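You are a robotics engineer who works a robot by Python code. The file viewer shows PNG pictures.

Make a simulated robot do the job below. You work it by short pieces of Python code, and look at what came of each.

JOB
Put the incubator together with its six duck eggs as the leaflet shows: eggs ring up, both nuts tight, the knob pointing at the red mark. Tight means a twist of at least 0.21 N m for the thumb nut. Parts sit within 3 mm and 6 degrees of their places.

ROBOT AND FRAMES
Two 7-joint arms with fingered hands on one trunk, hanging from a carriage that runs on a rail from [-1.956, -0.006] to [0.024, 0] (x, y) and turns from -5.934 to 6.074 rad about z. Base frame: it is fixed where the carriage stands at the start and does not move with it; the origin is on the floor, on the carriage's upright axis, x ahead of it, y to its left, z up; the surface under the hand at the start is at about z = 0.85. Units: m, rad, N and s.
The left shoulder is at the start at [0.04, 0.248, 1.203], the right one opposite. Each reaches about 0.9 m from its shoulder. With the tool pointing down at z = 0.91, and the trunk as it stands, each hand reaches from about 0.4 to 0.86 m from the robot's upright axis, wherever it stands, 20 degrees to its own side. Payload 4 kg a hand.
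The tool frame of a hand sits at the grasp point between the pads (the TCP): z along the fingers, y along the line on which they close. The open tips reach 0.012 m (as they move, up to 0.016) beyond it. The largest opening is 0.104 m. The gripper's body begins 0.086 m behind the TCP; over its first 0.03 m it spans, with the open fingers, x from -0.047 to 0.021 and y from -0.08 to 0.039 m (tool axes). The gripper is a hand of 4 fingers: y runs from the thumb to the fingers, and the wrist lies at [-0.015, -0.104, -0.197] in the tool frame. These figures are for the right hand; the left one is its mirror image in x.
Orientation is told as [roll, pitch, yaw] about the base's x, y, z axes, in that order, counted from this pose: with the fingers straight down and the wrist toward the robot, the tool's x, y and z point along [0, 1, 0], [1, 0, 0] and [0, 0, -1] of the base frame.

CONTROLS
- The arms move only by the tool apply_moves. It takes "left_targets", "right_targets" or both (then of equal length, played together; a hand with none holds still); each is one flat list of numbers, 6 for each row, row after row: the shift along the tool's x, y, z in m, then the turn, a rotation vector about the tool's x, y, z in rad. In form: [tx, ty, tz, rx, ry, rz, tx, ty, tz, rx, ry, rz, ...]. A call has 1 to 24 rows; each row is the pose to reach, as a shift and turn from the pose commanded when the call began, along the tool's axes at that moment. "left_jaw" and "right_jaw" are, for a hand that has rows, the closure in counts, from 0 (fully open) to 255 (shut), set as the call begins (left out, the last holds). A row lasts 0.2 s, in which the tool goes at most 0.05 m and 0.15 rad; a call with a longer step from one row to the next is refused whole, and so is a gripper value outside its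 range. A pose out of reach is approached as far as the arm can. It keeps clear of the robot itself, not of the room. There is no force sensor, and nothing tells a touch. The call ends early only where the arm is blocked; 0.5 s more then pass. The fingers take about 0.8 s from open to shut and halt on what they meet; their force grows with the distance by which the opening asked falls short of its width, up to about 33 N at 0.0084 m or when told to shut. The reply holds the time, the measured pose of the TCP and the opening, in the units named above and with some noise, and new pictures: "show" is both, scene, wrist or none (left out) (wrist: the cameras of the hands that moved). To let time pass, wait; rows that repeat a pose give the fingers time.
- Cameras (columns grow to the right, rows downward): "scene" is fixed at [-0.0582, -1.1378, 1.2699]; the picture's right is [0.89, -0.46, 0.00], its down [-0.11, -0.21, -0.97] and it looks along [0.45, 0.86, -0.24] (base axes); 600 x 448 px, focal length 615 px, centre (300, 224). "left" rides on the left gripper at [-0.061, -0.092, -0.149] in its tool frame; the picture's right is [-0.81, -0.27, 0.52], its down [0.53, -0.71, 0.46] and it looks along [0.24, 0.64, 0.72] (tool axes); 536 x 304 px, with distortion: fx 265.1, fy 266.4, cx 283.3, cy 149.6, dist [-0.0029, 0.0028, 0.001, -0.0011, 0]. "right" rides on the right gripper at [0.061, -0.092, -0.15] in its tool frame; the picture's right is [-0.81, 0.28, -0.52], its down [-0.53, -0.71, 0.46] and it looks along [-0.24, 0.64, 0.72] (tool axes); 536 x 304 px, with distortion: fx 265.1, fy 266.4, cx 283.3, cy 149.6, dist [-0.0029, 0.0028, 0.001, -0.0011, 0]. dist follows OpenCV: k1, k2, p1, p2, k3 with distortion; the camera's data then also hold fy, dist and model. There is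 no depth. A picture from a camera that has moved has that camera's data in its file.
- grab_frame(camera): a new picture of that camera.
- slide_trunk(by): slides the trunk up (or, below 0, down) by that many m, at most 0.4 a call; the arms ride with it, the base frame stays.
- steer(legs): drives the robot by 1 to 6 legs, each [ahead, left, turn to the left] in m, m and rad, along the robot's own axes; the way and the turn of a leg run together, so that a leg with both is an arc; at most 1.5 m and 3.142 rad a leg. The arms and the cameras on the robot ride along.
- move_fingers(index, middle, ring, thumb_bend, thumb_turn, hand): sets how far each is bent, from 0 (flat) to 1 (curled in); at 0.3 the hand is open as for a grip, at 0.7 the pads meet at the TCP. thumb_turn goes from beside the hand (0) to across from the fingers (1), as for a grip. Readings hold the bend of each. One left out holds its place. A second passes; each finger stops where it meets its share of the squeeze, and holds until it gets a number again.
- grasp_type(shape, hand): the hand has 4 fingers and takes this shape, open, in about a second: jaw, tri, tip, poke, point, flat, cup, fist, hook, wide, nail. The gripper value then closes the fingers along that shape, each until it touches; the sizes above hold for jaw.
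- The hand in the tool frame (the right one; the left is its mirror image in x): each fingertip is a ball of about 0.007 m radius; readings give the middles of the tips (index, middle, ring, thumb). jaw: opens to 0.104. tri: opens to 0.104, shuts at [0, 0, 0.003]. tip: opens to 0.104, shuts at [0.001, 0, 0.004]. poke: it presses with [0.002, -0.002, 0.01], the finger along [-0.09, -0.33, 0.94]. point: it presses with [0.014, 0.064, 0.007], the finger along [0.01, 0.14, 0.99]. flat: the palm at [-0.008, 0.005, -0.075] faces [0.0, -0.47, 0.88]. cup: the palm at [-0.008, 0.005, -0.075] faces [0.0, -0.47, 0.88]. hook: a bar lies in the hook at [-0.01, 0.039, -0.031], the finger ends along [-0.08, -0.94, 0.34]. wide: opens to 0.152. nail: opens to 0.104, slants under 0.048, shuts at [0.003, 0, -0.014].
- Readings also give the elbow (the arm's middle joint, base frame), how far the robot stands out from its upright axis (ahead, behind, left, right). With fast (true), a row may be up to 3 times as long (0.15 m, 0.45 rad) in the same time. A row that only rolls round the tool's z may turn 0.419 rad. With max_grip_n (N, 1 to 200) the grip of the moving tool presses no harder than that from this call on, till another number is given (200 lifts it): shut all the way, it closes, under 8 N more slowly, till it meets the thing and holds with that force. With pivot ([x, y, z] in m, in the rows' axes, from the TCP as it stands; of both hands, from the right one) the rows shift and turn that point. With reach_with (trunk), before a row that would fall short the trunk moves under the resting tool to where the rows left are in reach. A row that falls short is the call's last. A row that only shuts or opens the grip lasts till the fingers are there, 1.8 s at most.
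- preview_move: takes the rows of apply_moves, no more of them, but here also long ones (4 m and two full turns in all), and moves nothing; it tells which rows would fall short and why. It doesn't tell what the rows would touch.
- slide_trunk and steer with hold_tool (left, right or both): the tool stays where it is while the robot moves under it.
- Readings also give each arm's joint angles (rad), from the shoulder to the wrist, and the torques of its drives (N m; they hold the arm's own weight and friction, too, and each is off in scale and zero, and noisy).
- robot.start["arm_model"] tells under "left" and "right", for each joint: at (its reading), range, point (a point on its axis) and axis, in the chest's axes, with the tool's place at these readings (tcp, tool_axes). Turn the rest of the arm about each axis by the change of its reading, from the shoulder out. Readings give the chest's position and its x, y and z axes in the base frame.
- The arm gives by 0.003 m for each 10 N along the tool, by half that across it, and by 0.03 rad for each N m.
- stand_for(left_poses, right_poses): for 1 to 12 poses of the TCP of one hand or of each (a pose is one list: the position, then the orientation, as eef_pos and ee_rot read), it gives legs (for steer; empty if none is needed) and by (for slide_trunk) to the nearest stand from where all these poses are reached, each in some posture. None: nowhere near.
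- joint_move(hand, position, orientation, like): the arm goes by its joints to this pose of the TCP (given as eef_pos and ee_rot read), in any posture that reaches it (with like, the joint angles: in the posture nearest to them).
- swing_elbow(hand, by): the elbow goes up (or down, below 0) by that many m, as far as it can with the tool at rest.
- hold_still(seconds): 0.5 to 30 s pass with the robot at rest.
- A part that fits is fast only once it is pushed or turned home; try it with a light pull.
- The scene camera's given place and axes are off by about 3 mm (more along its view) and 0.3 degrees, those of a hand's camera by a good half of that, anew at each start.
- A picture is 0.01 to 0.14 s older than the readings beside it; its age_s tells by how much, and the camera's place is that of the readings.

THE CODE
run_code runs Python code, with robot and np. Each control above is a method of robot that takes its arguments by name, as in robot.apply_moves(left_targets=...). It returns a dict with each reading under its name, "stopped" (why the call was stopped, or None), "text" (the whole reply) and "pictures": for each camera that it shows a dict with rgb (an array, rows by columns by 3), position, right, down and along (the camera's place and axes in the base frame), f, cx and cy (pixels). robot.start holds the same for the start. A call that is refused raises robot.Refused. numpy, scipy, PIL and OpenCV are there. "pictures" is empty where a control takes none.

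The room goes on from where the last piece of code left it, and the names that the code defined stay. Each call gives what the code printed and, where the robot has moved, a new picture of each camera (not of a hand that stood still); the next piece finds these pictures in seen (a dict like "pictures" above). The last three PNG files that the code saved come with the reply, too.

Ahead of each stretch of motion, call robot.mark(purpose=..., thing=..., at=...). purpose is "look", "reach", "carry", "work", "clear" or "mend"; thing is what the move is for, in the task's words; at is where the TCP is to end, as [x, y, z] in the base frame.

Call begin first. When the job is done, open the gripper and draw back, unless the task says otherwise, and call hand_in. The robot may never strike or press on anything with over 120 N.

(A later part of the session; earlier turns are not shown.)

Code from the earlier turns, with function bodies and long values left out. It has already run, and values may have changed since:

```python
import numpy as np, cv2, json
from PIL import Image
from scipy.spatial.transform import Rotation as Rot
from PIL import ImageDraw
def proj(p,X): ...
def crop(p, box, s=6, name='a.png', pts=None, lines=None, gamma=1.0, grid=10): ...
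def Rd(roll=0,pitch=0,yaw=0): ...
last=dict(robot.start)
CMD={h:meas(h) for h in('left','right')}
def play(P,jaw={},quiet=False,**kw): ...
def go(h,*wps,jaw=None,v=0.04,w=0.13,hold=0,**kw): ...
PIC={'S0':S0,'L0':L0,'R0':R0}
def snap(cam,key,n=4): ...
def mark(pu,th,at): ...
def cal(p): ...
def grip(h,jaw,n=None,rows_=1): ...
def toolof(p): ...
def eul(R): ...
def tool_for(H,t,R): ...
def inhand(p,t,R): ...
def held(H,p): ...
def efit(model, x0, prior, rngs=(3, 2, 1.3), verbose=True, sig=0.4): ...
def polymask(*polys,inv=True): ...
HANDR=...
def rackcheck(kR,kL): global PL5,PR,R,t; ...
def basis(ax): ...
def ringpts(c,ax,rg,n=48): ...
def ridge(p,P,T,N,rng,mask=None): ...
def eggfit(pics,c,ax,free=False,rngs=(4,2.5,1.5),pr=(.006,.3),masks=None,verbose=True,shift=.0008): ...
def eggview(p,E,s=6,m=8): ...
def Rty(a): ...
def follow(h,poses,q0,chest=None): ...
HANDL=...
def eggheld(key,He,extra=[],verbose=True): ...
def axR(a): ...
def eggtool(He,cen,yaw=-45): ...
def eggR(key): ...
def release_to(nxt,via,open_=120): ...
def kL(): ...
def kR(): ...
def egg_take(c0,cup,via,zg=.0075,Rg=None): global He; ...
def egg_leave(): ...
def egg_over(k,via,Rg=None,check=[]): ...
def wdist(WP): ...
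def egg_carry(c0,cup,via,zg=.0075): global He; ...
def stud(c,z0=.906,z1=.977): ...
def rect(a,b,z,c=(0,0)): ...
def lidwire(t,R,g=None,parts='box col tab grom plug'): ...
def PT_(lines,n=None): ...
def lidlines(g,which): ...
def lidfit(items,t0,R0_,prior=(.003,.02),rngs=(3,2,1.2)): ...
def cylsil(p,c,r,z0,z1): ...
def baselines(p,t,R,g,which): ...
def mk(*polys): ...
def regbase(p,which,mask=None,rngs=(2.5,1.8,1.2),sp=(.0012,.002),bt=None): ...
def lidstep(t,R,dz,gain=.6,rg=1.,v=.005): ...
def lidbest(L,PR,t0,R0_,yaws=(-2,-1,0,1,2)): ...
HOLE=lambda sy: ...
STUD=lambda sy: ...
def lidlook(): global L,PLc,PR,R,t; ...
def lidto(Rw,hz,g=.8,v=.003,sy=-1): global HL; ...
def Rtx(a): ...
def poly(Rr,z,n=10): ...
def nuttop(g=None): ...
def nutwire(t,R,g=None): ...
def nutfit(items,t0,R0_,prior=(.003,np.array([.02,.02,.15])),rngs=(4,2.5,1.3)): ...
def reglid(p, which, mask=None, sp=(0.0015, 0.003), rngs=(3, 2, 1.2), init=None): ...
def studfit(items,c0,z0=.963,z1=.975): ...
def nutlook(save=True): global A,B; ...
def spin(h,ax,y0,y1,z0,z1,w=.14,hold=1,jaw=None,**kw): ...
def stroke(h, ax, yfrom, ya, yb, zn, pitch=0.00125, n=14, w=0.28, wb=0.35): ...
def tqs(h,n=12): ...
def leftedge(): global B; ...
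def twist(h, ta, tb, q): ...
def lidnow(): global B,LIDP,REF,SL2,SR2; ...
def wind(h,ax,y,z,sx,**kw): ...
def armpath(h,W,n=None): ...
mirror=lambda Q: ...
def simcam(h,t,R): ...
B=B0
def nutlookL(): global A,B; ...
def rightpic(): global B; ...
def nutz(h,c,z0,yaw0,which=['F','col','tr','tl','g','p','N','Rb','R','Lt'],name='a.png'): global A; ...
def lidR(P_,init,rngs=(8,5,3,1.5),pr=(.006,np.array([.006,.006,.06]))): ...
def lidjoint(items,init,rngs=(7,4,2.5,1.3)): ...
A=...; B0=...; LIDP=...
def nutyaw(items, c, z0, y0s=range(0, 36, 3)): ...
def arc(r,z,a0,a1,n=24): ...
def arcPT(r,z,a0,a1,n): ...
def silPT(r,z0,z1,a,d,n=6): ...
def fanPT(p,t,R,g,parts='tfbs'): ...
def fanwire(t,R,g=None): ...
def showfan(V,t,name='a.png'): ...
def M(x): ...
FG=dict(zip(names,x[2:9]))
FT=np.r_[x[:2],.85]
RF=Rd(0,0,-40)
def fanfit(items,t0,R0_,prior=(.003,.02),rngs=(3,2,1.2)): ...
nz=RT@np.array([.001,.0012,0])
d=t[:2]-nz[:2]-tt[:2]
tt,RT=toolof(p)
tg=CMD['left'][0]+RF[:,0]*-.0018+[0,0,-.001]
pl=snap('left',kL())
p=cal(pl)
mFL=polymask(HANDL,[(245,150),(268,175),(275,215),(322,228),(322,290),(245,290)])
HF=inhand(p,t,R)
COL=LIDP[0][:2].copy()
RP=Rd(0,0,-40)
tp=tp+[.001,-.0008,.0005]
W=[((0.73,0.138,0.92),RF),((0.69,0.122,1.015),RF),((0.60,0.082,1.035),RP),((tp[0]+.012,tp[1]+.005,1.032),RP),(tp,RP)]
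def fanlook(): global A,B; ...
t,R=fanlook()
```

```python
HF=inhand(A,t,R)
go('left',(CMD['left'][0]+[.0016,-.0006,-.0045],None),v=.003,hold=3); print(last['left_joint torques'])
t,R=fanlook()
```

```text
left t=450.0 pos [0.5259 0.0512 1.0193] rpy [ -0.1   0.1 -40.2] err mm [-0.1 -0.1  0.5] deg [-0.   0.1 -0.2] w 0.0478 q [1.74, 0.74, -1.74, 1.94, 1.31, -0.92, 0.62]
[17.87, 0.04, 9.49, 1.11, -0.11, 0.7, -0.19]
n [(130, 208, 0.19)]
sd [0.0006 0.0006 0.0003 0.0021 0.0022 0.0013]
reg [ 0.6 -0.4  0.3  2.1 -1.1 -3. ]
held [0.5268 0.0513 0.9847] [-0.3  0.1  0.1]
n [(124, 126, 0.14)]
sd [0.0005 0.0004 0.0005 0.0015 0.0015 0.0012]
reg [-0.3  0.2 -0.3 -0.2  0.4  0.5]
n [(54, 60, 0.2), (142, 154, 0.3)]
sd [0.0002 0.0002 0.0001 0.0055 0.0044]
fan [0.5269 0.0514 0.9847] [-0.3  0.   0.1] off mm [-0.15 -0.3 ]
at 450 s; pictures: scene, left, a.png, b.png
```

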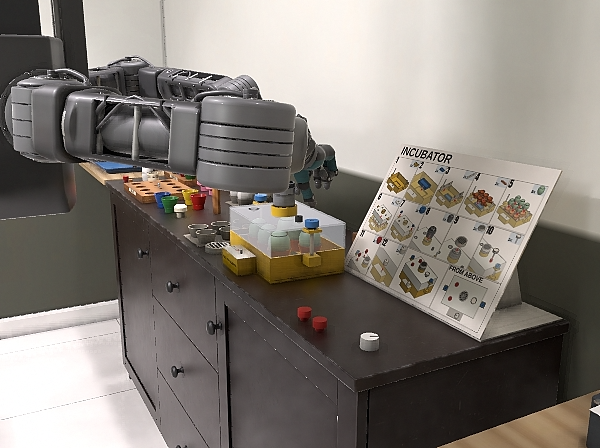

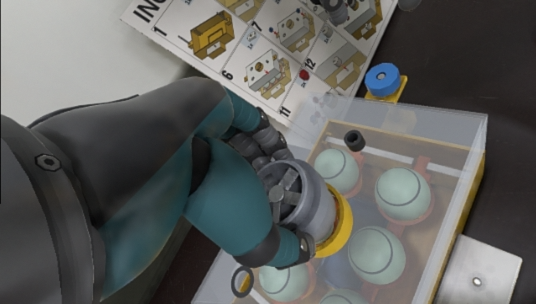

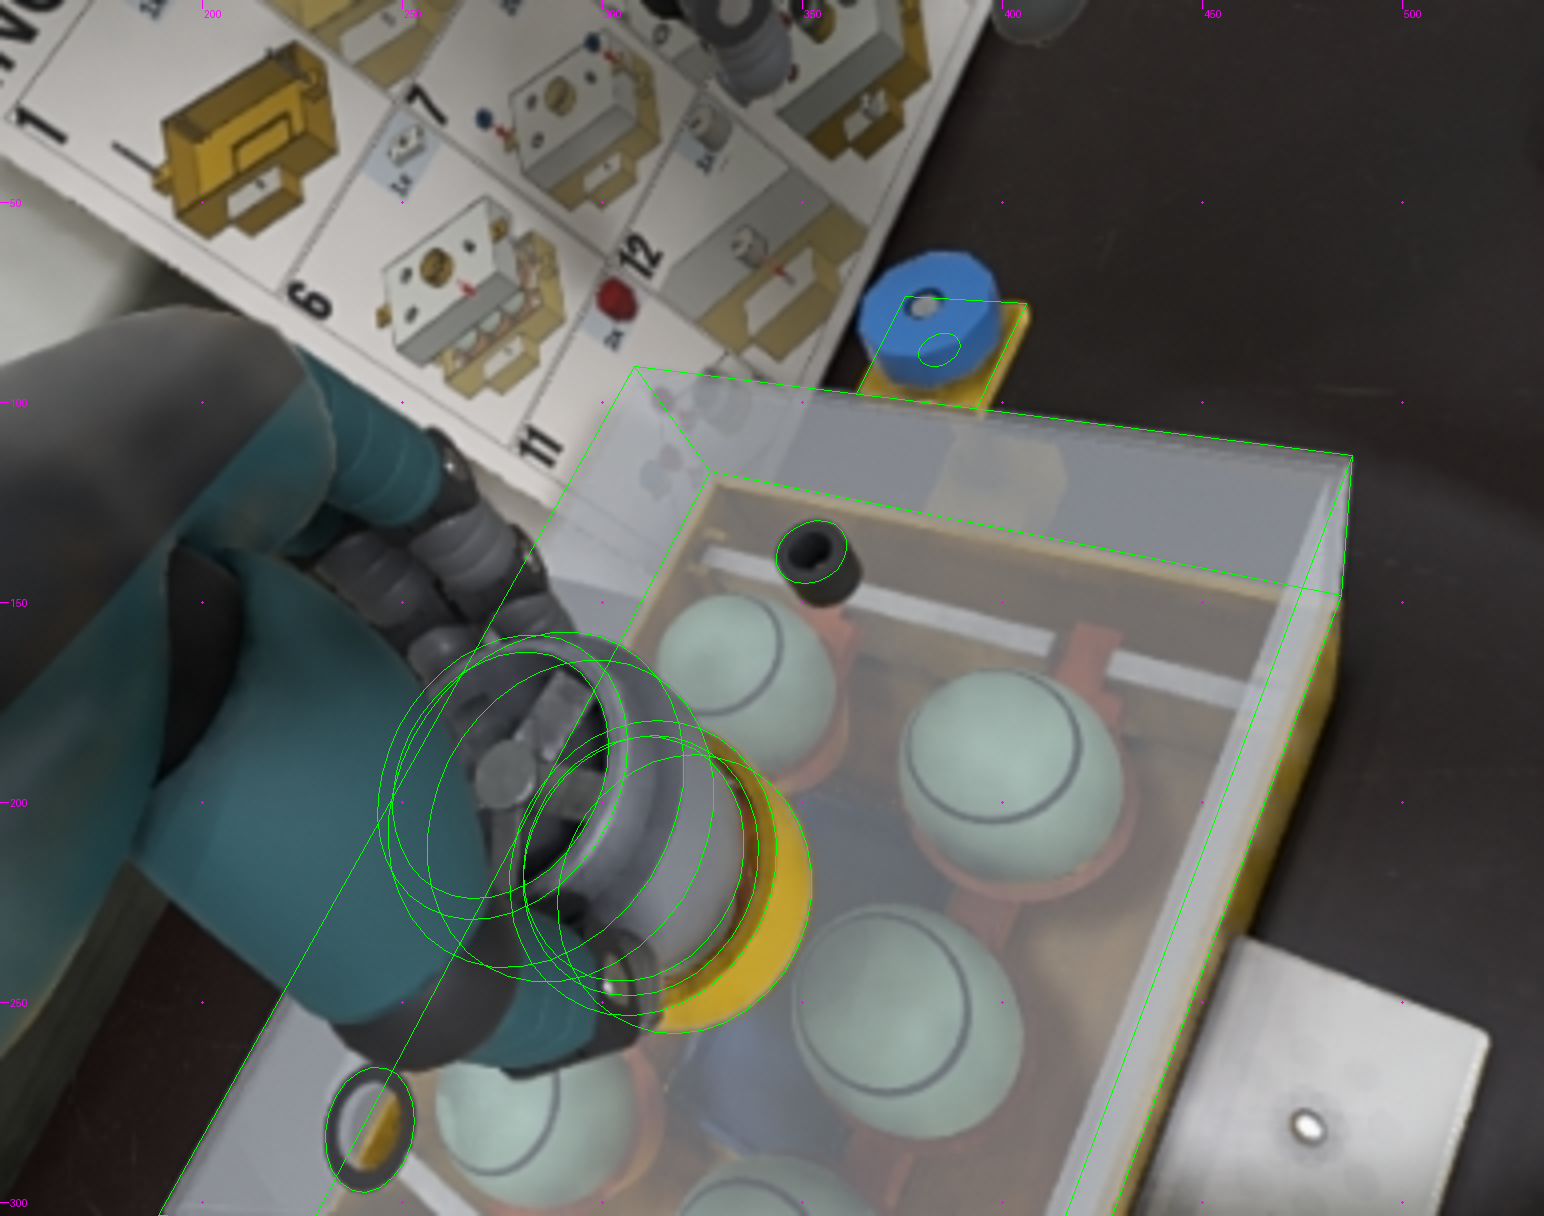

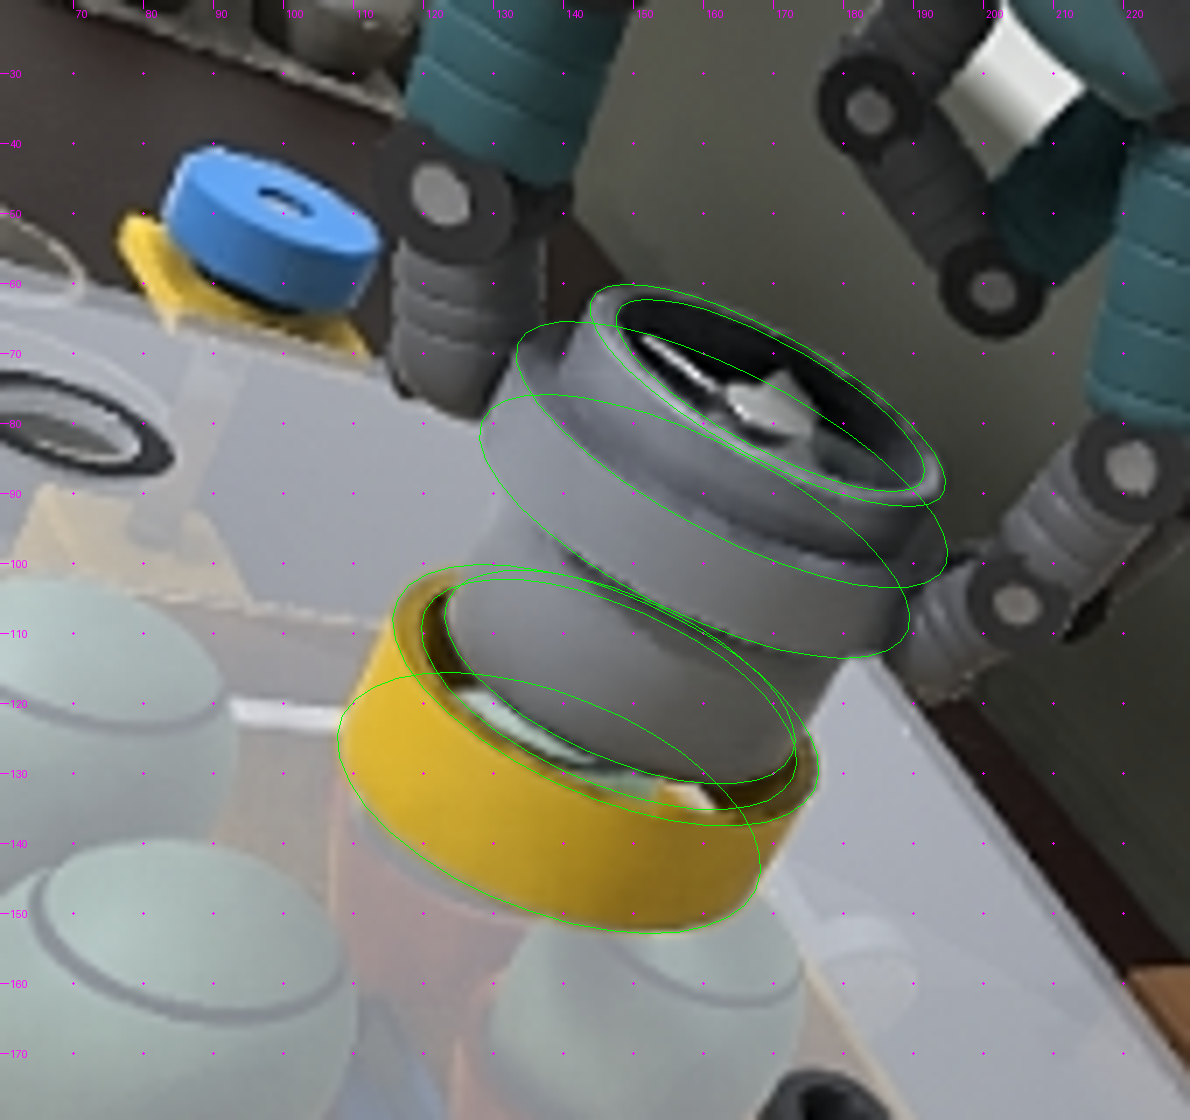

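```python
go('left',(CMD['left'][0]+[0,0,-.007],None),(CMD['left'][0]+[0,0,-.024],None),v=.003,hold=2); print(last['left_joint torques'],last['left_fingertips'])
def fanlook(partsA='tf',partsB='tf'):
    global A,B
    pl=snap('left',kL()); pr=snap('right',kR())
    A=reglid(pl,['F','p','g','N','Lt','R','Rb'],polymask(HANDL,[(225,85),(275,115),(302,150),(350,190),(350,265),(240,275)]),rngs=(5,3,2,1.2),sp=(.0015,.003))
    t0,R0=held(HF,A); print('held',t0,eul(R0))
    B=dict(B0); B['rgb']=pr['rgb']; B=reglid(B,['F','g','Lt','R','Rb'],polymask(HANDR,[(190,215),(240,215),(240,262),(190,262)],[(100,0),(230,0),(230,150),(178,158),(100,125)]),init=B,sp=(.001,.002))
    t,R=fanfit([(A,partsA,mFL),(B,partsB,None)],t0,R0,prior=(.003,.03))
    print('fan',t,eul(R),'off mm',((t[:2]-COL)*1000).round(2))
    im=Image.new('RGB',(1960,980)); im.paste(crop(A,(230,135,370,275),7,None,lines=fanwire(t,R)),(0,0)); im.paste(crop(B,(80,45,220,185),7,None,lines=fanwire(t,R)[:4]),(980,0)); im.save('a.png')
    return t,R
t,R=fanlook()
```

```text
left t=452.3 pos [0.5253 0.0519 0.9947] rpy [ -0.2   0.1 -40.2] err mm [-0.7  0.6 -0.1] deg [-0.1  0.2 -0.2] w 0.0478 q [1.7, 0.74, -1.75, 1.94, 1.25, -0.89, 0.65]
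[17.94, -0.9, 9.7, 1.29, -0.18, 0.7, -0.25] [[-0.0092, 0.0332, 0.0038], [0.0084, 0.0329, 0.0038], [0.0246, -0.0057, -0.0668], [-0.0006, -0.0327, 0.0025]]
n [(140, 216, 0.19)]
sd [0.0006 0.0005 0.0003 0.0019 0.0021 0.0011]
reg [ 0.5 -0.6  1.   1.2 -0.9 -4. ]
held [0.5265 0.051  0.9599] [-0.3  0.1  0.1]
n [(85, 88, 0.13)]
sd [0.0005 0.0004 0.0006 0.0015 0.0016 0.0013]
reg [-0.2  0.5 -0.1 -0.1  0.4  0.9]
n [(46, 47, 0.22), (116, 124, 0.32)]
sd [0.0004 0.0004 0.0002 0.0079 0.0075]
fan [0.5267 0.0509 0.9597] [-0.4  0.1  0.1] off mm [-0.31 -0.81]
at 452 s; pictures: scene, left, a.png
```

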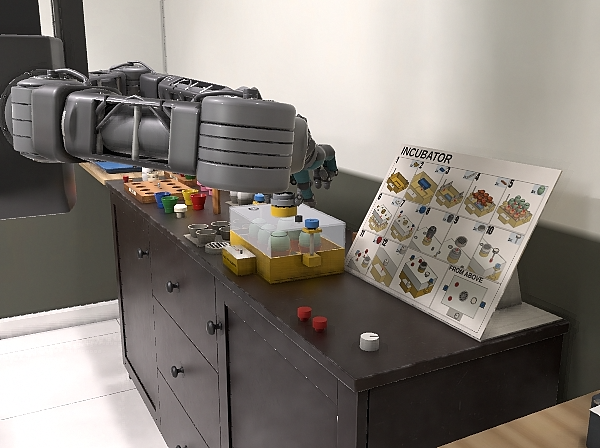

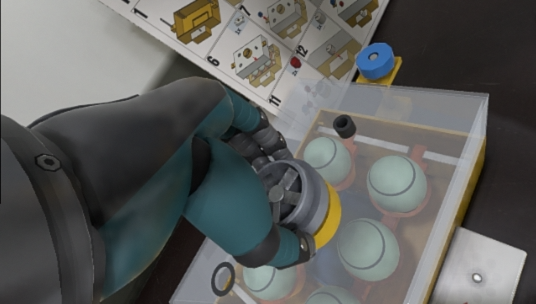

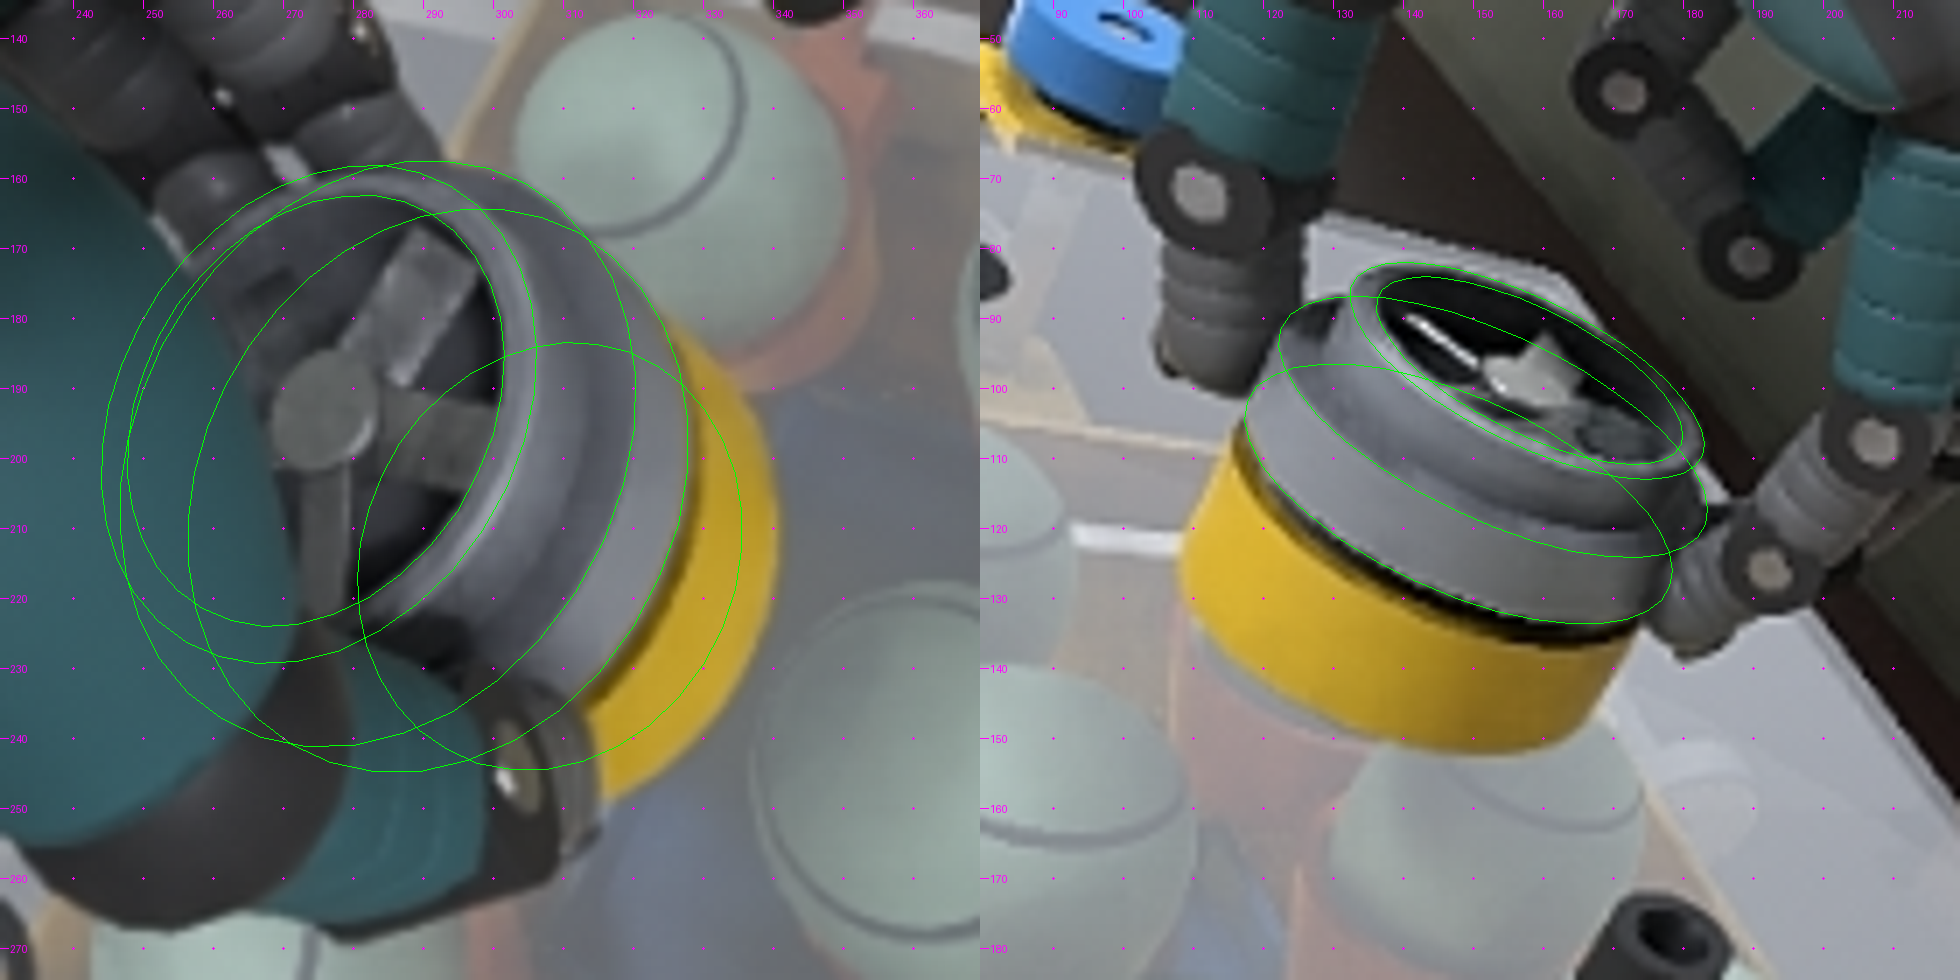

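```python
t_free=last['left_joint torques']; zf=CMD['left'][0][2]
mark('work','fan unit',(*CMD['left'][0][:2],zf-.006))
r=go('left',(CMD['left'][0]+[0,.0002,-.010],None),v=.002,hold=2); print(last['left_joint torques'],last['left_fingertips']); twist('left',r['left_joint torques'],t_free,r['left_joint angles'])
t,R=fanlook()
```

```text
left t=454.2 pos [0.5259 0.0508 0.9895] rpy [ -0.2  -0.1 -40.2] err mm [-0.1 -0.7  4.7] deg [-0.2  0.  -0.2] w 0.0476 q [1.69, 0.74, -1.76, 1.94, 1.23, -0.89, 0.65]
[14.73, -0.77, 5.91, 0.54, -0.2, 0.13, -0.34] [[-0.0091, 0.0322, 0.0035], [0.0088, 0.0323, 0.004], [0.0246, -0.0057, -0.0668], [-0.0002, -0.0328, 0.003]]
wrench by the hand [ 2.18 -0.38 -8.16 -0.02  0.01 -0.01] sd [0.6  0.57 0.74 0.08 0.08 0.07]
n [(139, 217, 0.16)]
sd [0.0005 0.0005 0.0002 0.0019 0.0021 0.0011]
reg [ 0.4 -0.2  0.8  0.8 -1.1 -4.6]
held [0.5268 0.0506 0.9542] [-0.3 -0.1  0.1]
n [(84, 88, 0.14)]
sd [0.0005 0.0004 0.0006 0.0015 0.0017 0.0014]
reg [-0.2  0.4  0.1 -0.   0.5  0.7]
n [(47, 47, 0.2), (120, 124, 0.33)]
sd [0.0004 0.0004 0.0002 0.0081 0.008 ]
fan [0.5271 0.0512 0.9554] [ 0.3 -1.1  0.1] off mm [ 0.1  -0.47]
at 454 s; pictures: scene, left, a.png
```

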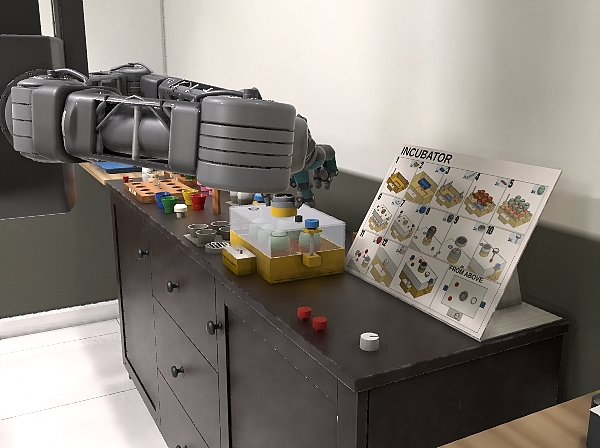

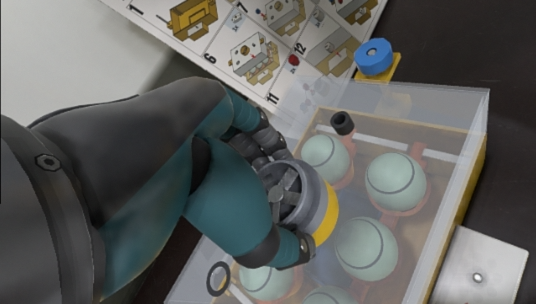

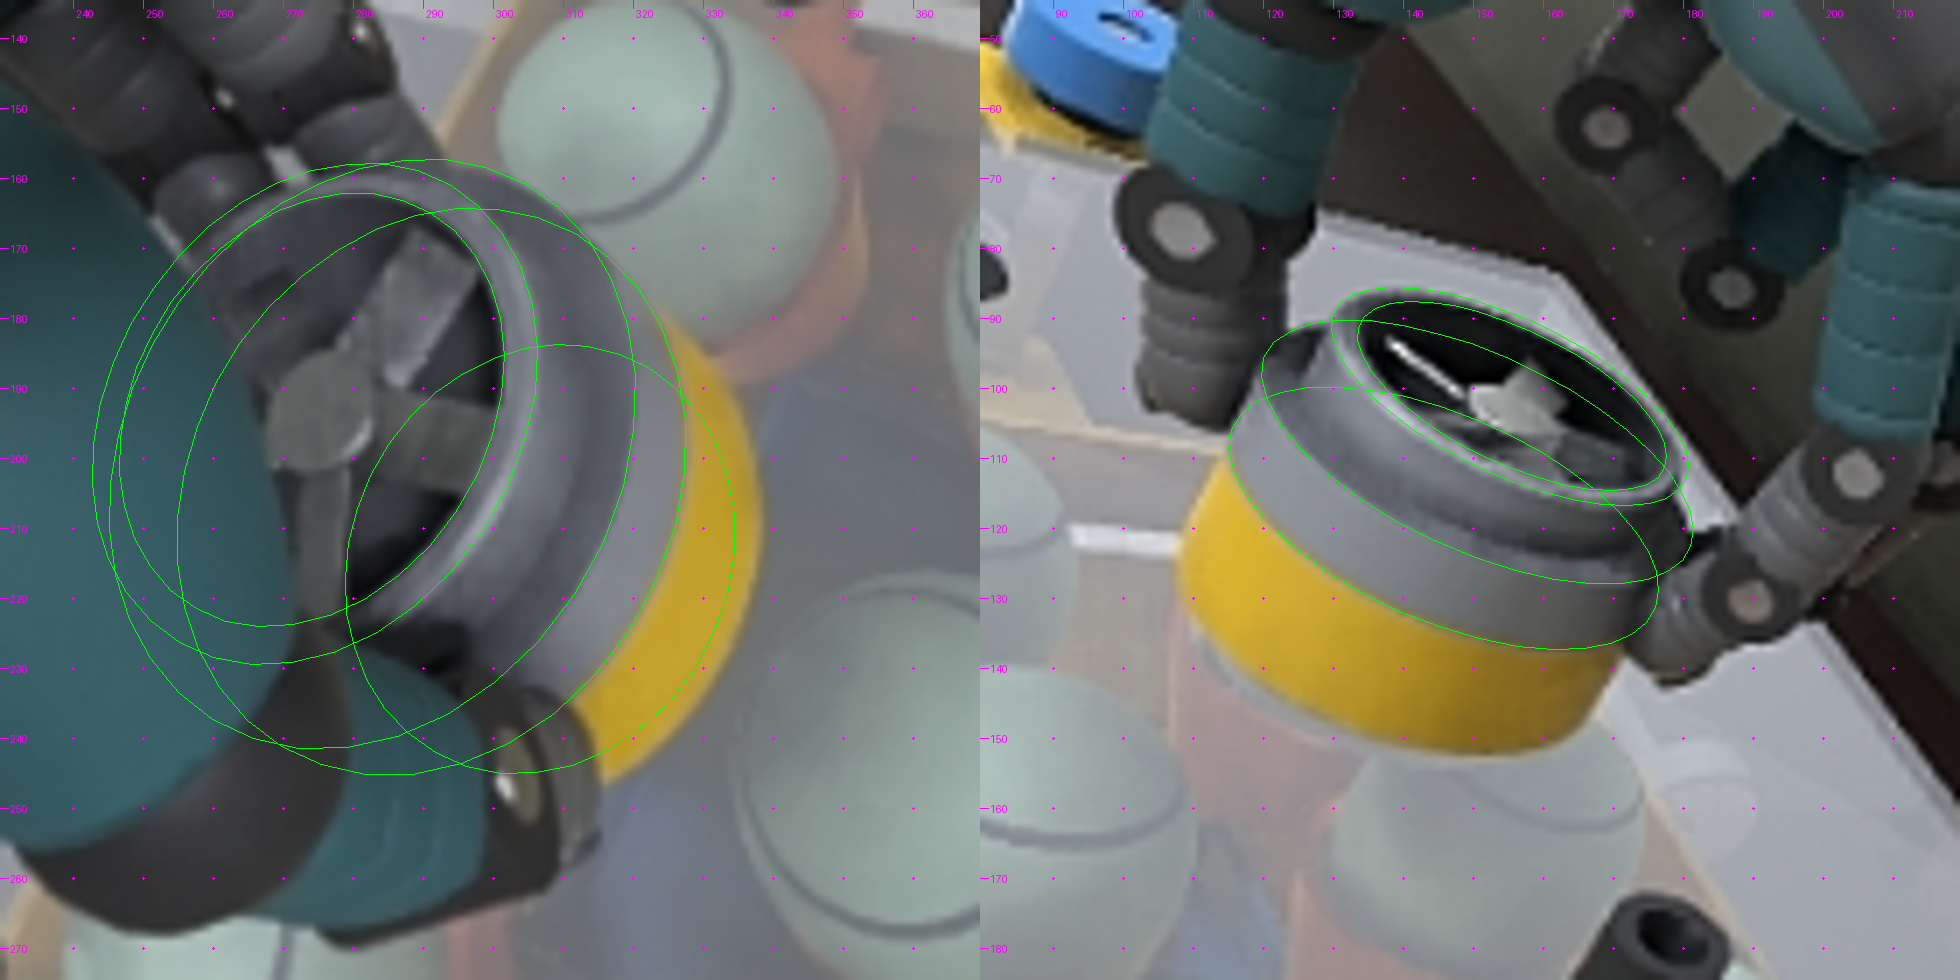

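```python
r=go('left',((*CMD['left'][0][:2],zf-.0022),None),v=.003,hold=3); print(last['left_joint torques'],last['left_fingertips']); twist('left',r['left_joint torques'],t_free,r['left_joint angles'])
t,R=fanlook()
```

```text
left t=455.7 pos [0.526  0.0512 0.9926] rpy [ -0.1   0.  -40.2] err mm [-0.  -0.3 -0. ] deg [-0.1  0.1 -0.2] w 0.0474 q [1.69, 0.74, -1.75, 1.94, 1.24, -0.9, 0.65]
[18.02, -0.74, 9.3, 1.54, -0.15, 0.79, -0.26] [[-0.0091, 0.0322, 0.0035], [0.0088, 0.0323, 0.004], [0.0246, -0.0057, -0.0668], [-0.0002, -0.0328, 0.003]]
wrench by the hand [ 0.03 -0.35 -0.42 -0.02 -0.   -0.04] sd [0.59 0.56 0.74 0.08 0.08 0.07]
n [(143, 216, 0.16)]
sd [0.0005 0.0005 0.0002 0.0018 0.0021 0.0011]
reg [ 0.  -1.   1.7  0.8 -0.7 -5. ]
held [0.5264 0.051  0.958 ] [-0.3  0.1  0.1]
n [(85, 88, 0.14)]
sd [0.0005 0.0004 0.0006 0.0015 0.0016 0.0013]
reg [ 0.   0.4 -0.1  0.1  0.6  0.7]
n [(46, 47, 0.16), (118, 124, 0.31)]
sd [0.0004 0.0003 0.0002 0.0074 0.0072]
fan [0.5265 0.0513 0.9579] [-0.2 -0.1  0.1] off mm [-0.52 -0.43]
at 456 s; pictures: scene, left, a.png
```

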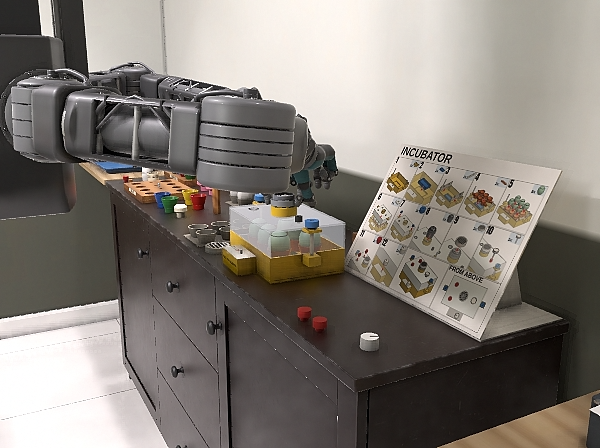

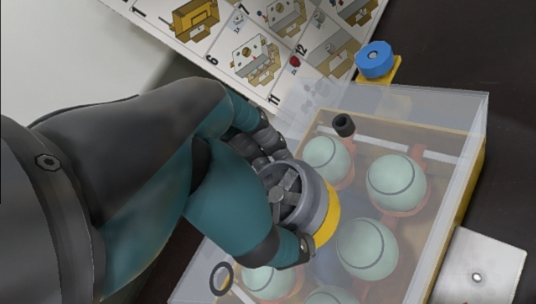

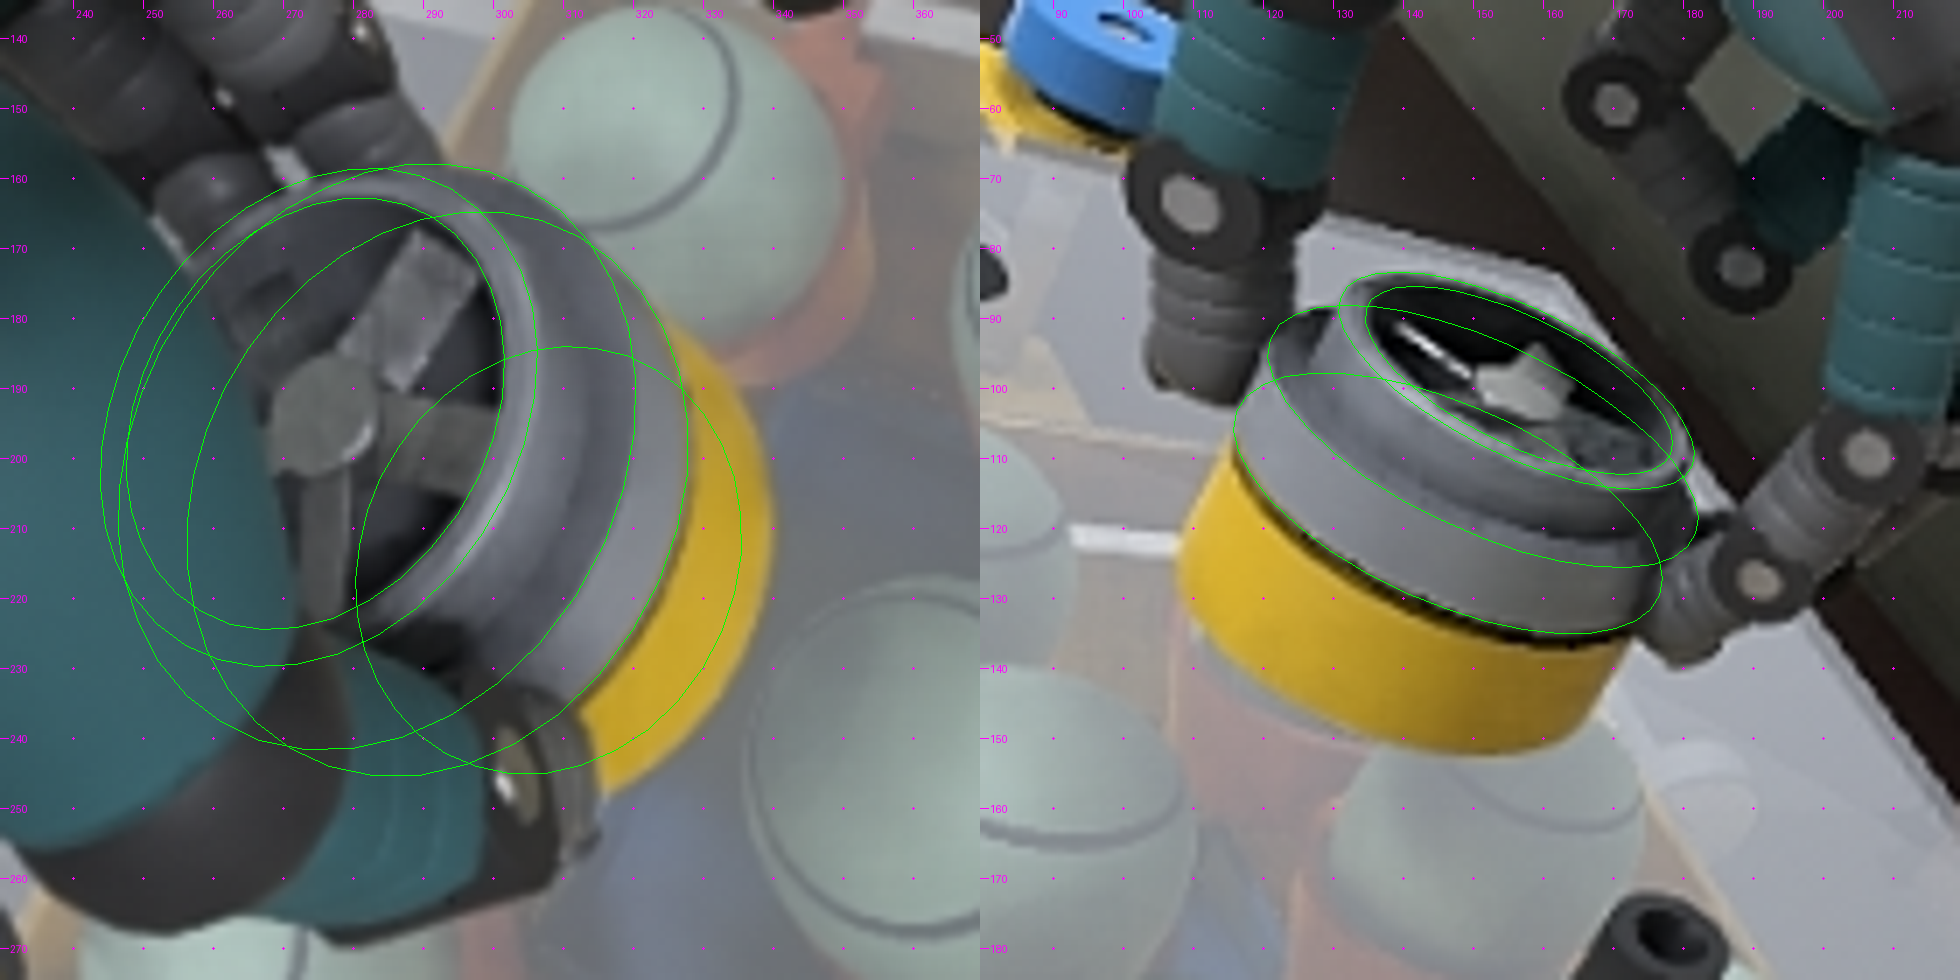

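```python
c0=CMD['left'][0][:2]+[.0002,.0002]
r=go('left',((*c0,zf-.0165),None),v=.003,hold=2,jaw=255,max_grip_n=28); print(last['left_joint torques'],last['left_fingertips']); twist('left',r['left_joint torques'],t_free,r['left_joint angles'])
t,R=fanlook()
import shutil; shutil.copy('a.png','b.png')
r=go('left',((*c0,zf-.003),None),v=.004,hold=3); print(last['left_joint torques'],last['left_fingertips']); twist('left',r['left_joint torques'],t_free,r['left_joint angles'])
t,R=fanlook()
```

```text
left t=457.4 pos [0.5271 0.0516 0.9874] rpy [  0.   -0.5 -40.2] err mm [ 0.9 -0.1  9.1] deg [-0.3 -0.4 -0.2] w 0.0442 q [1.68, 0.74, -1.75, 1.94, 1.23, -0.88, 0.65]
[9.78, -1.15, 1.55, 0.11, -0.16, -0.63, -0.39] [[-0.0078, 0.0312, 0.0042], [0.009, 0.0311, 0.0027], [0.0246, -0.0057, -0.0668], [-0.0002, -0.0328, 0.003]]
wrench by the hand [  4.35  -1.37 -18.69   0.    -0.     0.06] sd [0.6  0.57 0.74 0.08 0.08 0.07]
n [(139, 217, 0.13)]
sd [0.0005 0.0005 0.0002 0.0019 0.002  0.001 ]
reg [ 1.  -0.5  0.7  0.4  0.1 -3.9]
held [0.5282 0.0505 0.9533] [-0.4 -0.3  0.1]
n [(85, 88, 0.15)]
sd [0.0005 0.0004 0.0006 0.0015 0.0017 0.0013]
reg [-0.2  0.3  0.3  0.1  0.7  0.7]
n [(46, 47, 0.35), (119, 124, 0.27)]
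sd [0.0004 0.0003 0.0002 0.0074 0.0078]
fan [0.5275 0.0511 0.9549] [-0.7 -0.3  0.1] off mm [ 0.46 -0.59]
left t=459.1 pos [0.5257 0.0519 0.993 ] rpy [ -0.3  -0.1 -40.2] err mm [-0.5  0.2  1.2] deg [-0.3  0.1 -0.2] w 0.0446 q [1.7, 0.74, -1.76, 1.94, 1.25, -0.89, 0.65]
[17.68, -0.88, 9.16, 0.75, -0.25, 0.52, -0.15] [[-0.0074, 0.0322, 0.0051], [0.0096, 0.0329, 0.0041], [0.0246, -0.0057, -0.0668], [-0.0002, -0.0328, 0.003]]
wrench by the hand [ 0.73  0.08 -1.16  0.01  0.    0.16] sd [0.6  0.56 0.74 0.08 0.08 0.07]
n [(138, 216, 0.14)]
sd [0.0005 0.0005 0.0002 0.0019 0.0021 0.0011]
reg [ 1.4 -0.5  0.6 -0.2  0.4 -4. ]
held [0.5271 0.0517 0.9575] [-0.3  0.1  0.1]
n [(85, 88, 0.11)]
sd [0.0005 0.0004 0.0006 0.0015 0.0016 0.0013]
reg [ 0.2  0.5 -0.1 -0.1  0.7  0.8]
n [(46, 47, 0.24), (118, 124, 0.32)]
sd [0.0004 0.0003 0.0002 0.0074 0.0072]
fan [0.5271 0.0518 0.9577] [-0.5 -0.1  0.1] off mm [0.08 0.15]
at 459 s; pictures: scene, b.png, a.png
```

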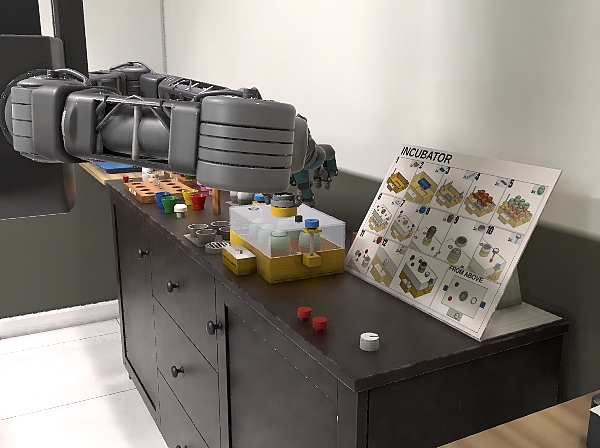

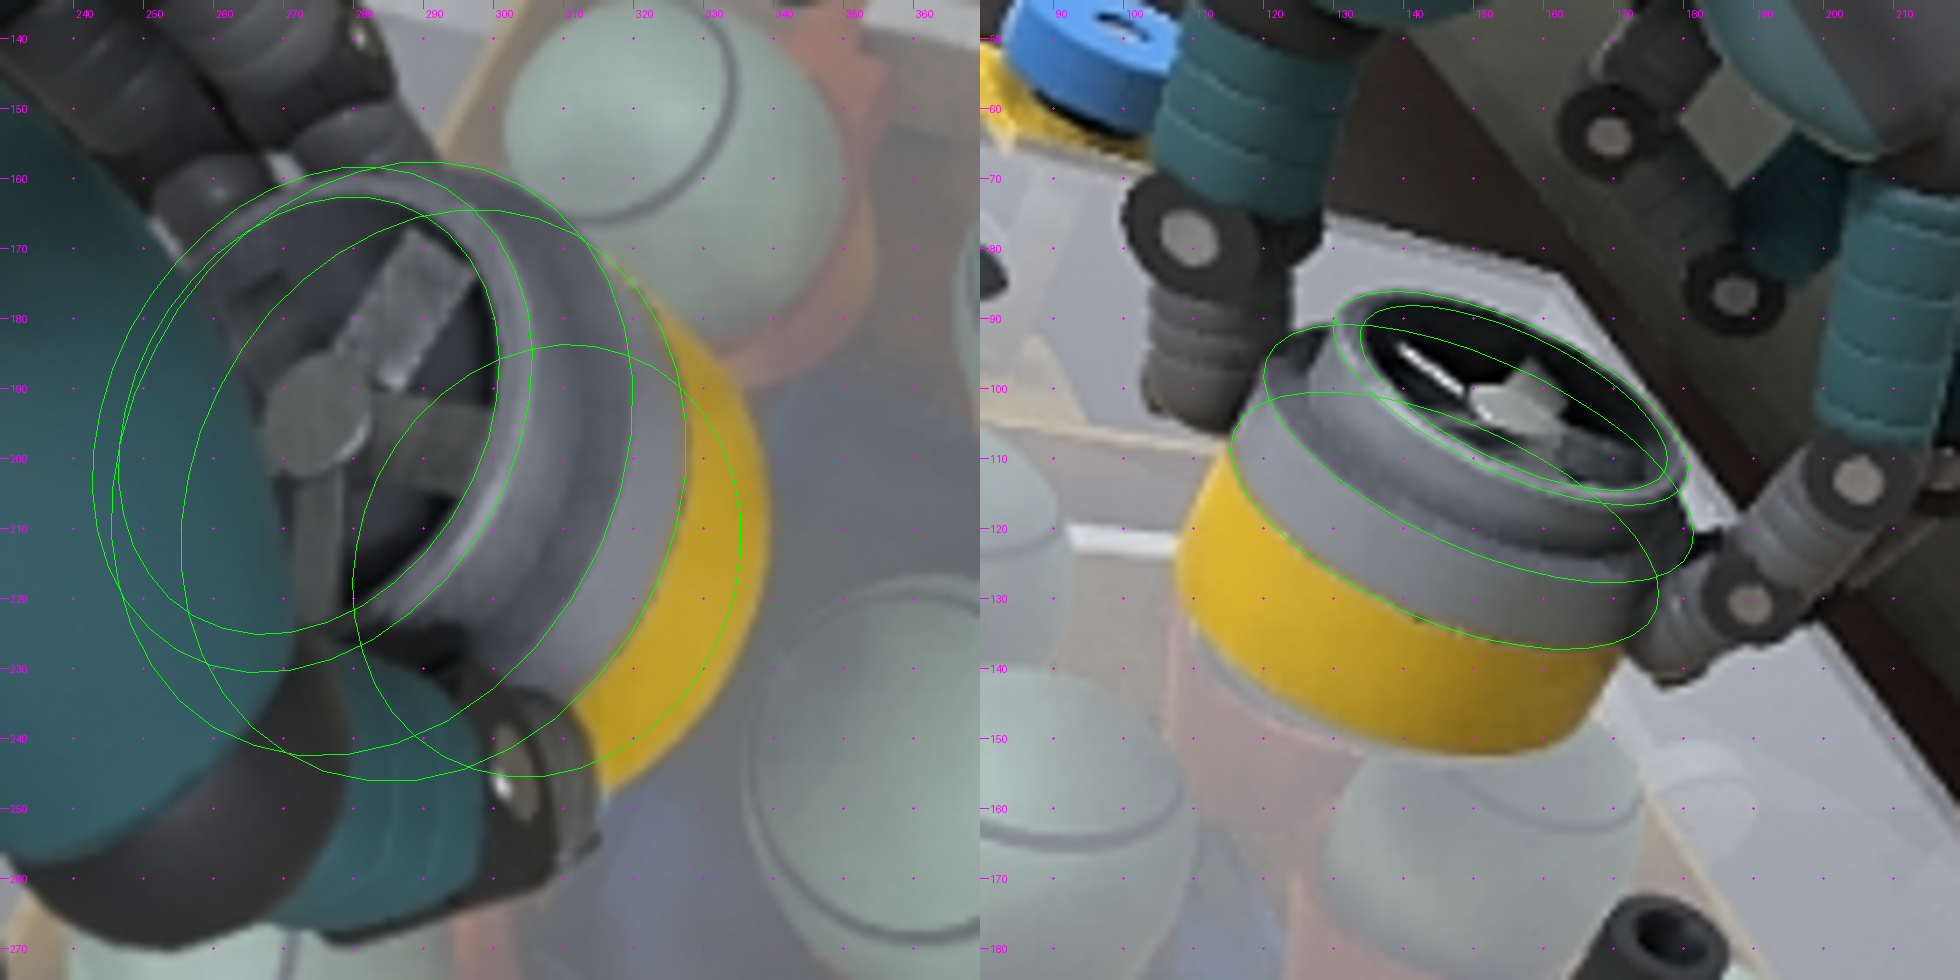

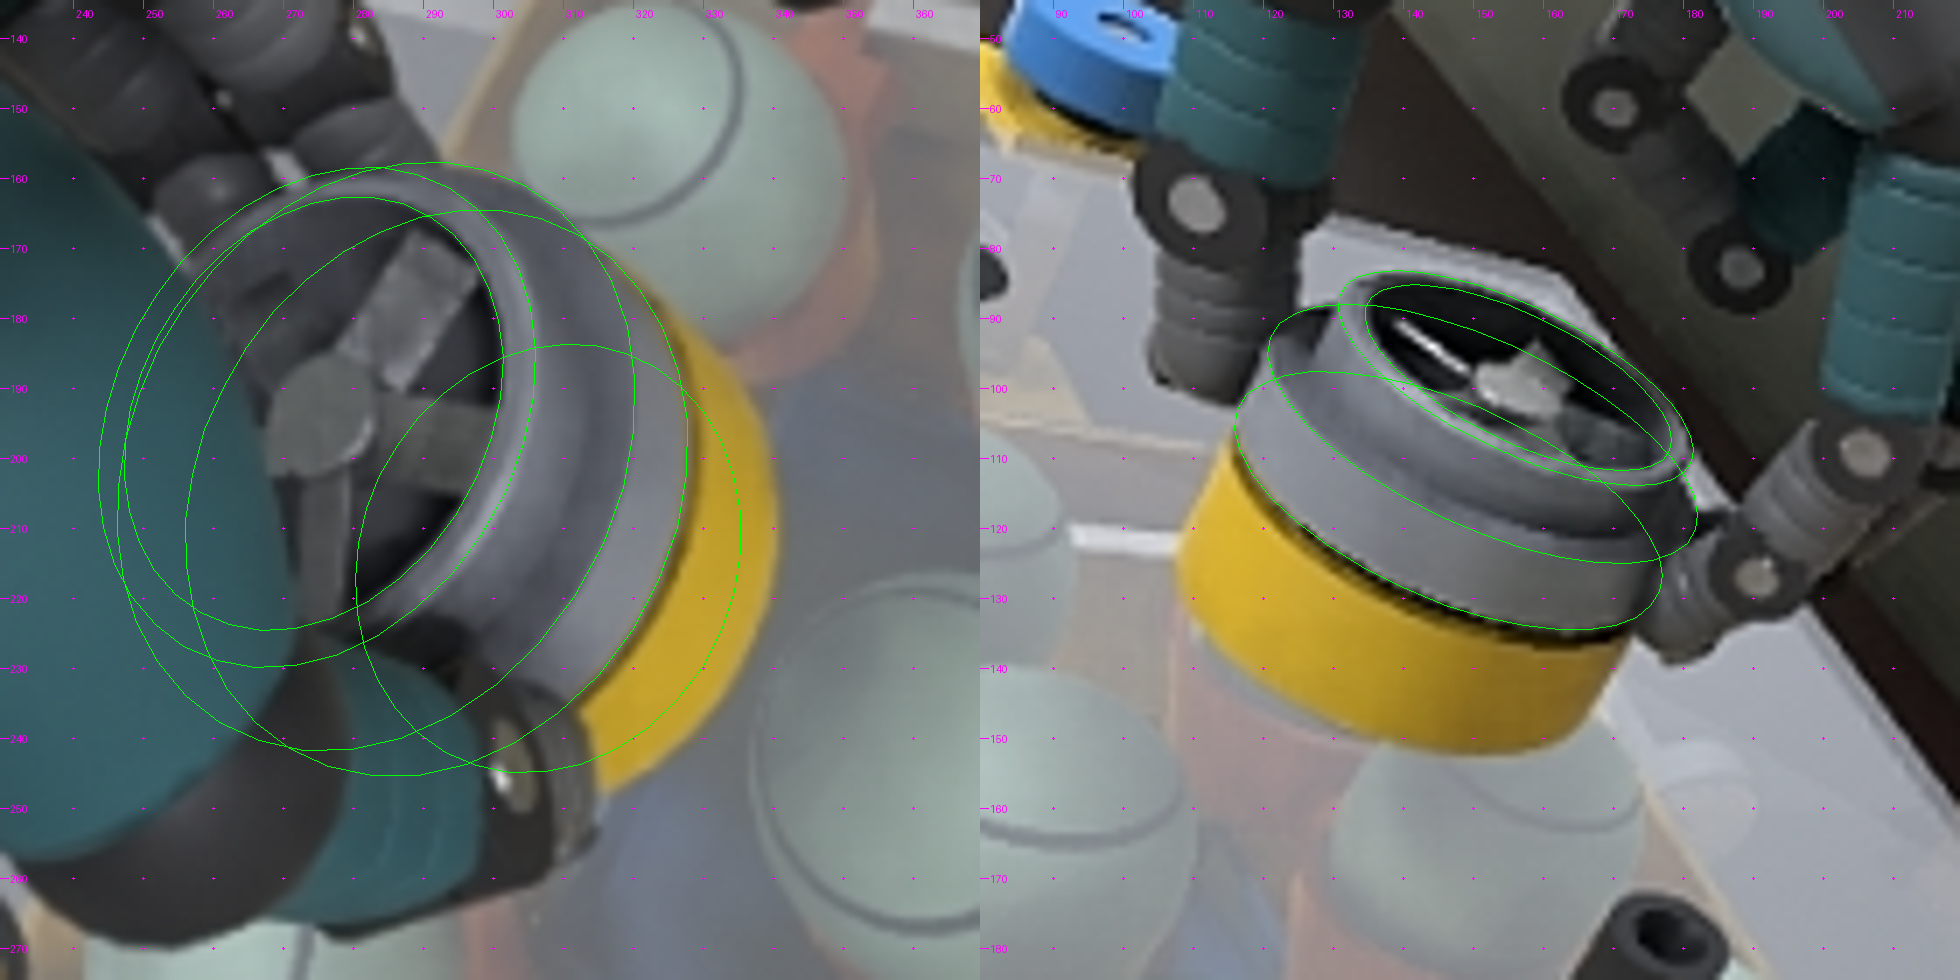

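```python
mark('carry','fan unit',(*c0,zf-.0075))
r=go('left',((*c0,zf-.0078),None),v=.003,hold=1); twist('left',r['left_joint torques'],t_free,r['left_joint angles'])
mark('clear','fan unit',(*c0,1.02))
r=play({'left':[CMD['left']]},{'left':70})
HF=(HF[0],HF[1]); t,R=fanlook(); FANP=(t,R)
# pictures that show the grille
cands=[]
for k,p in PIC.items():
    if p['cam']=='scene': continue
    q=cal(p); u=proj(q,np.array([[.42,.22,.86]]))[0]; d=np.linalg.norm(np.array(q['position'])-[.42,.22,.86])
    if 30<u[0]<505 and 30<u[1]<274 and not(p['cam']=='left' and u[0]<270) and not(p['cam']=='right' and u[0]>290): cands.append((round(d,3),k,u.round()))
cands.sort(key=lambda x:x[0]); ims=[]
for d,k,u in cands[:24]:
    im=crop(PIC[k],(u[0]-45,u[1]-45,u[0]+45,u[1]+45),3.6,None,grid=0); ImageDraw.Draw(im).text((3,3),k,fill=(255,255,0)); ims.append(im)
im=Image.new('RGB',(324*6,324*4)); [im.paste(m,(324*(i%6),324*(i//6))) for i,m in enumerate(ims)]; im.save('b.png')
```

```text
left t=460.0 pos [0.5259 0.0519 0.9898] rpy [ -0.3  -0.1 -40.2] err mm [-0.3  0.2  2.8] deg [-0.3  0.1 -0.2] w 0.0446 q [1.69, 0.74, -1.76, 1.94, 1.24, -0.88, 0.65]
wrench by the hand [ 0.22  1.49 -2.27 -0.02  0.03  0.13] sd [0.6  0.57 0.74 0.08 0.08 0.07]
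left t=461.2 pos [0.525  0.0529 0.9884] rpy [ -0.2  -0.1 -40.2] err mm [-1.2  1.2  1.4] deg [-0.2  0.1 -0.2] w 0.0766 q [1.69, 0.74, -1.76, 1.94, 1.24, -0.88, 0.65]
n [(138, 217, 0.14)]
sd [0.0005 0.0005 0.0002 0.0018 0.0021 0.0011]
reg [ 1.  -1.9 -0.1  1.6 -1.  -5. ]
held [0.5272 0.0527 0.9533] [-0.3  0.1  0.1]
n [(85, 88, 0.13)]
sd [0.0005 0.0004 0.0006 0.0015 0.0017 0.0013]
reg [0.  0.5 0.  0.1 0.5 1.1]
n [(47, 47, 0.25), (119, 124, 0.31)]
sd [0.0004 0.0003 0.0002 0.0074 0.0075]
fan [0.5269 0.0519 0.9548] [-0.3  0.   0.1] off mm [-0.16  0.23]
at 461 s; pictures: scene, left, a.png, b.png
```

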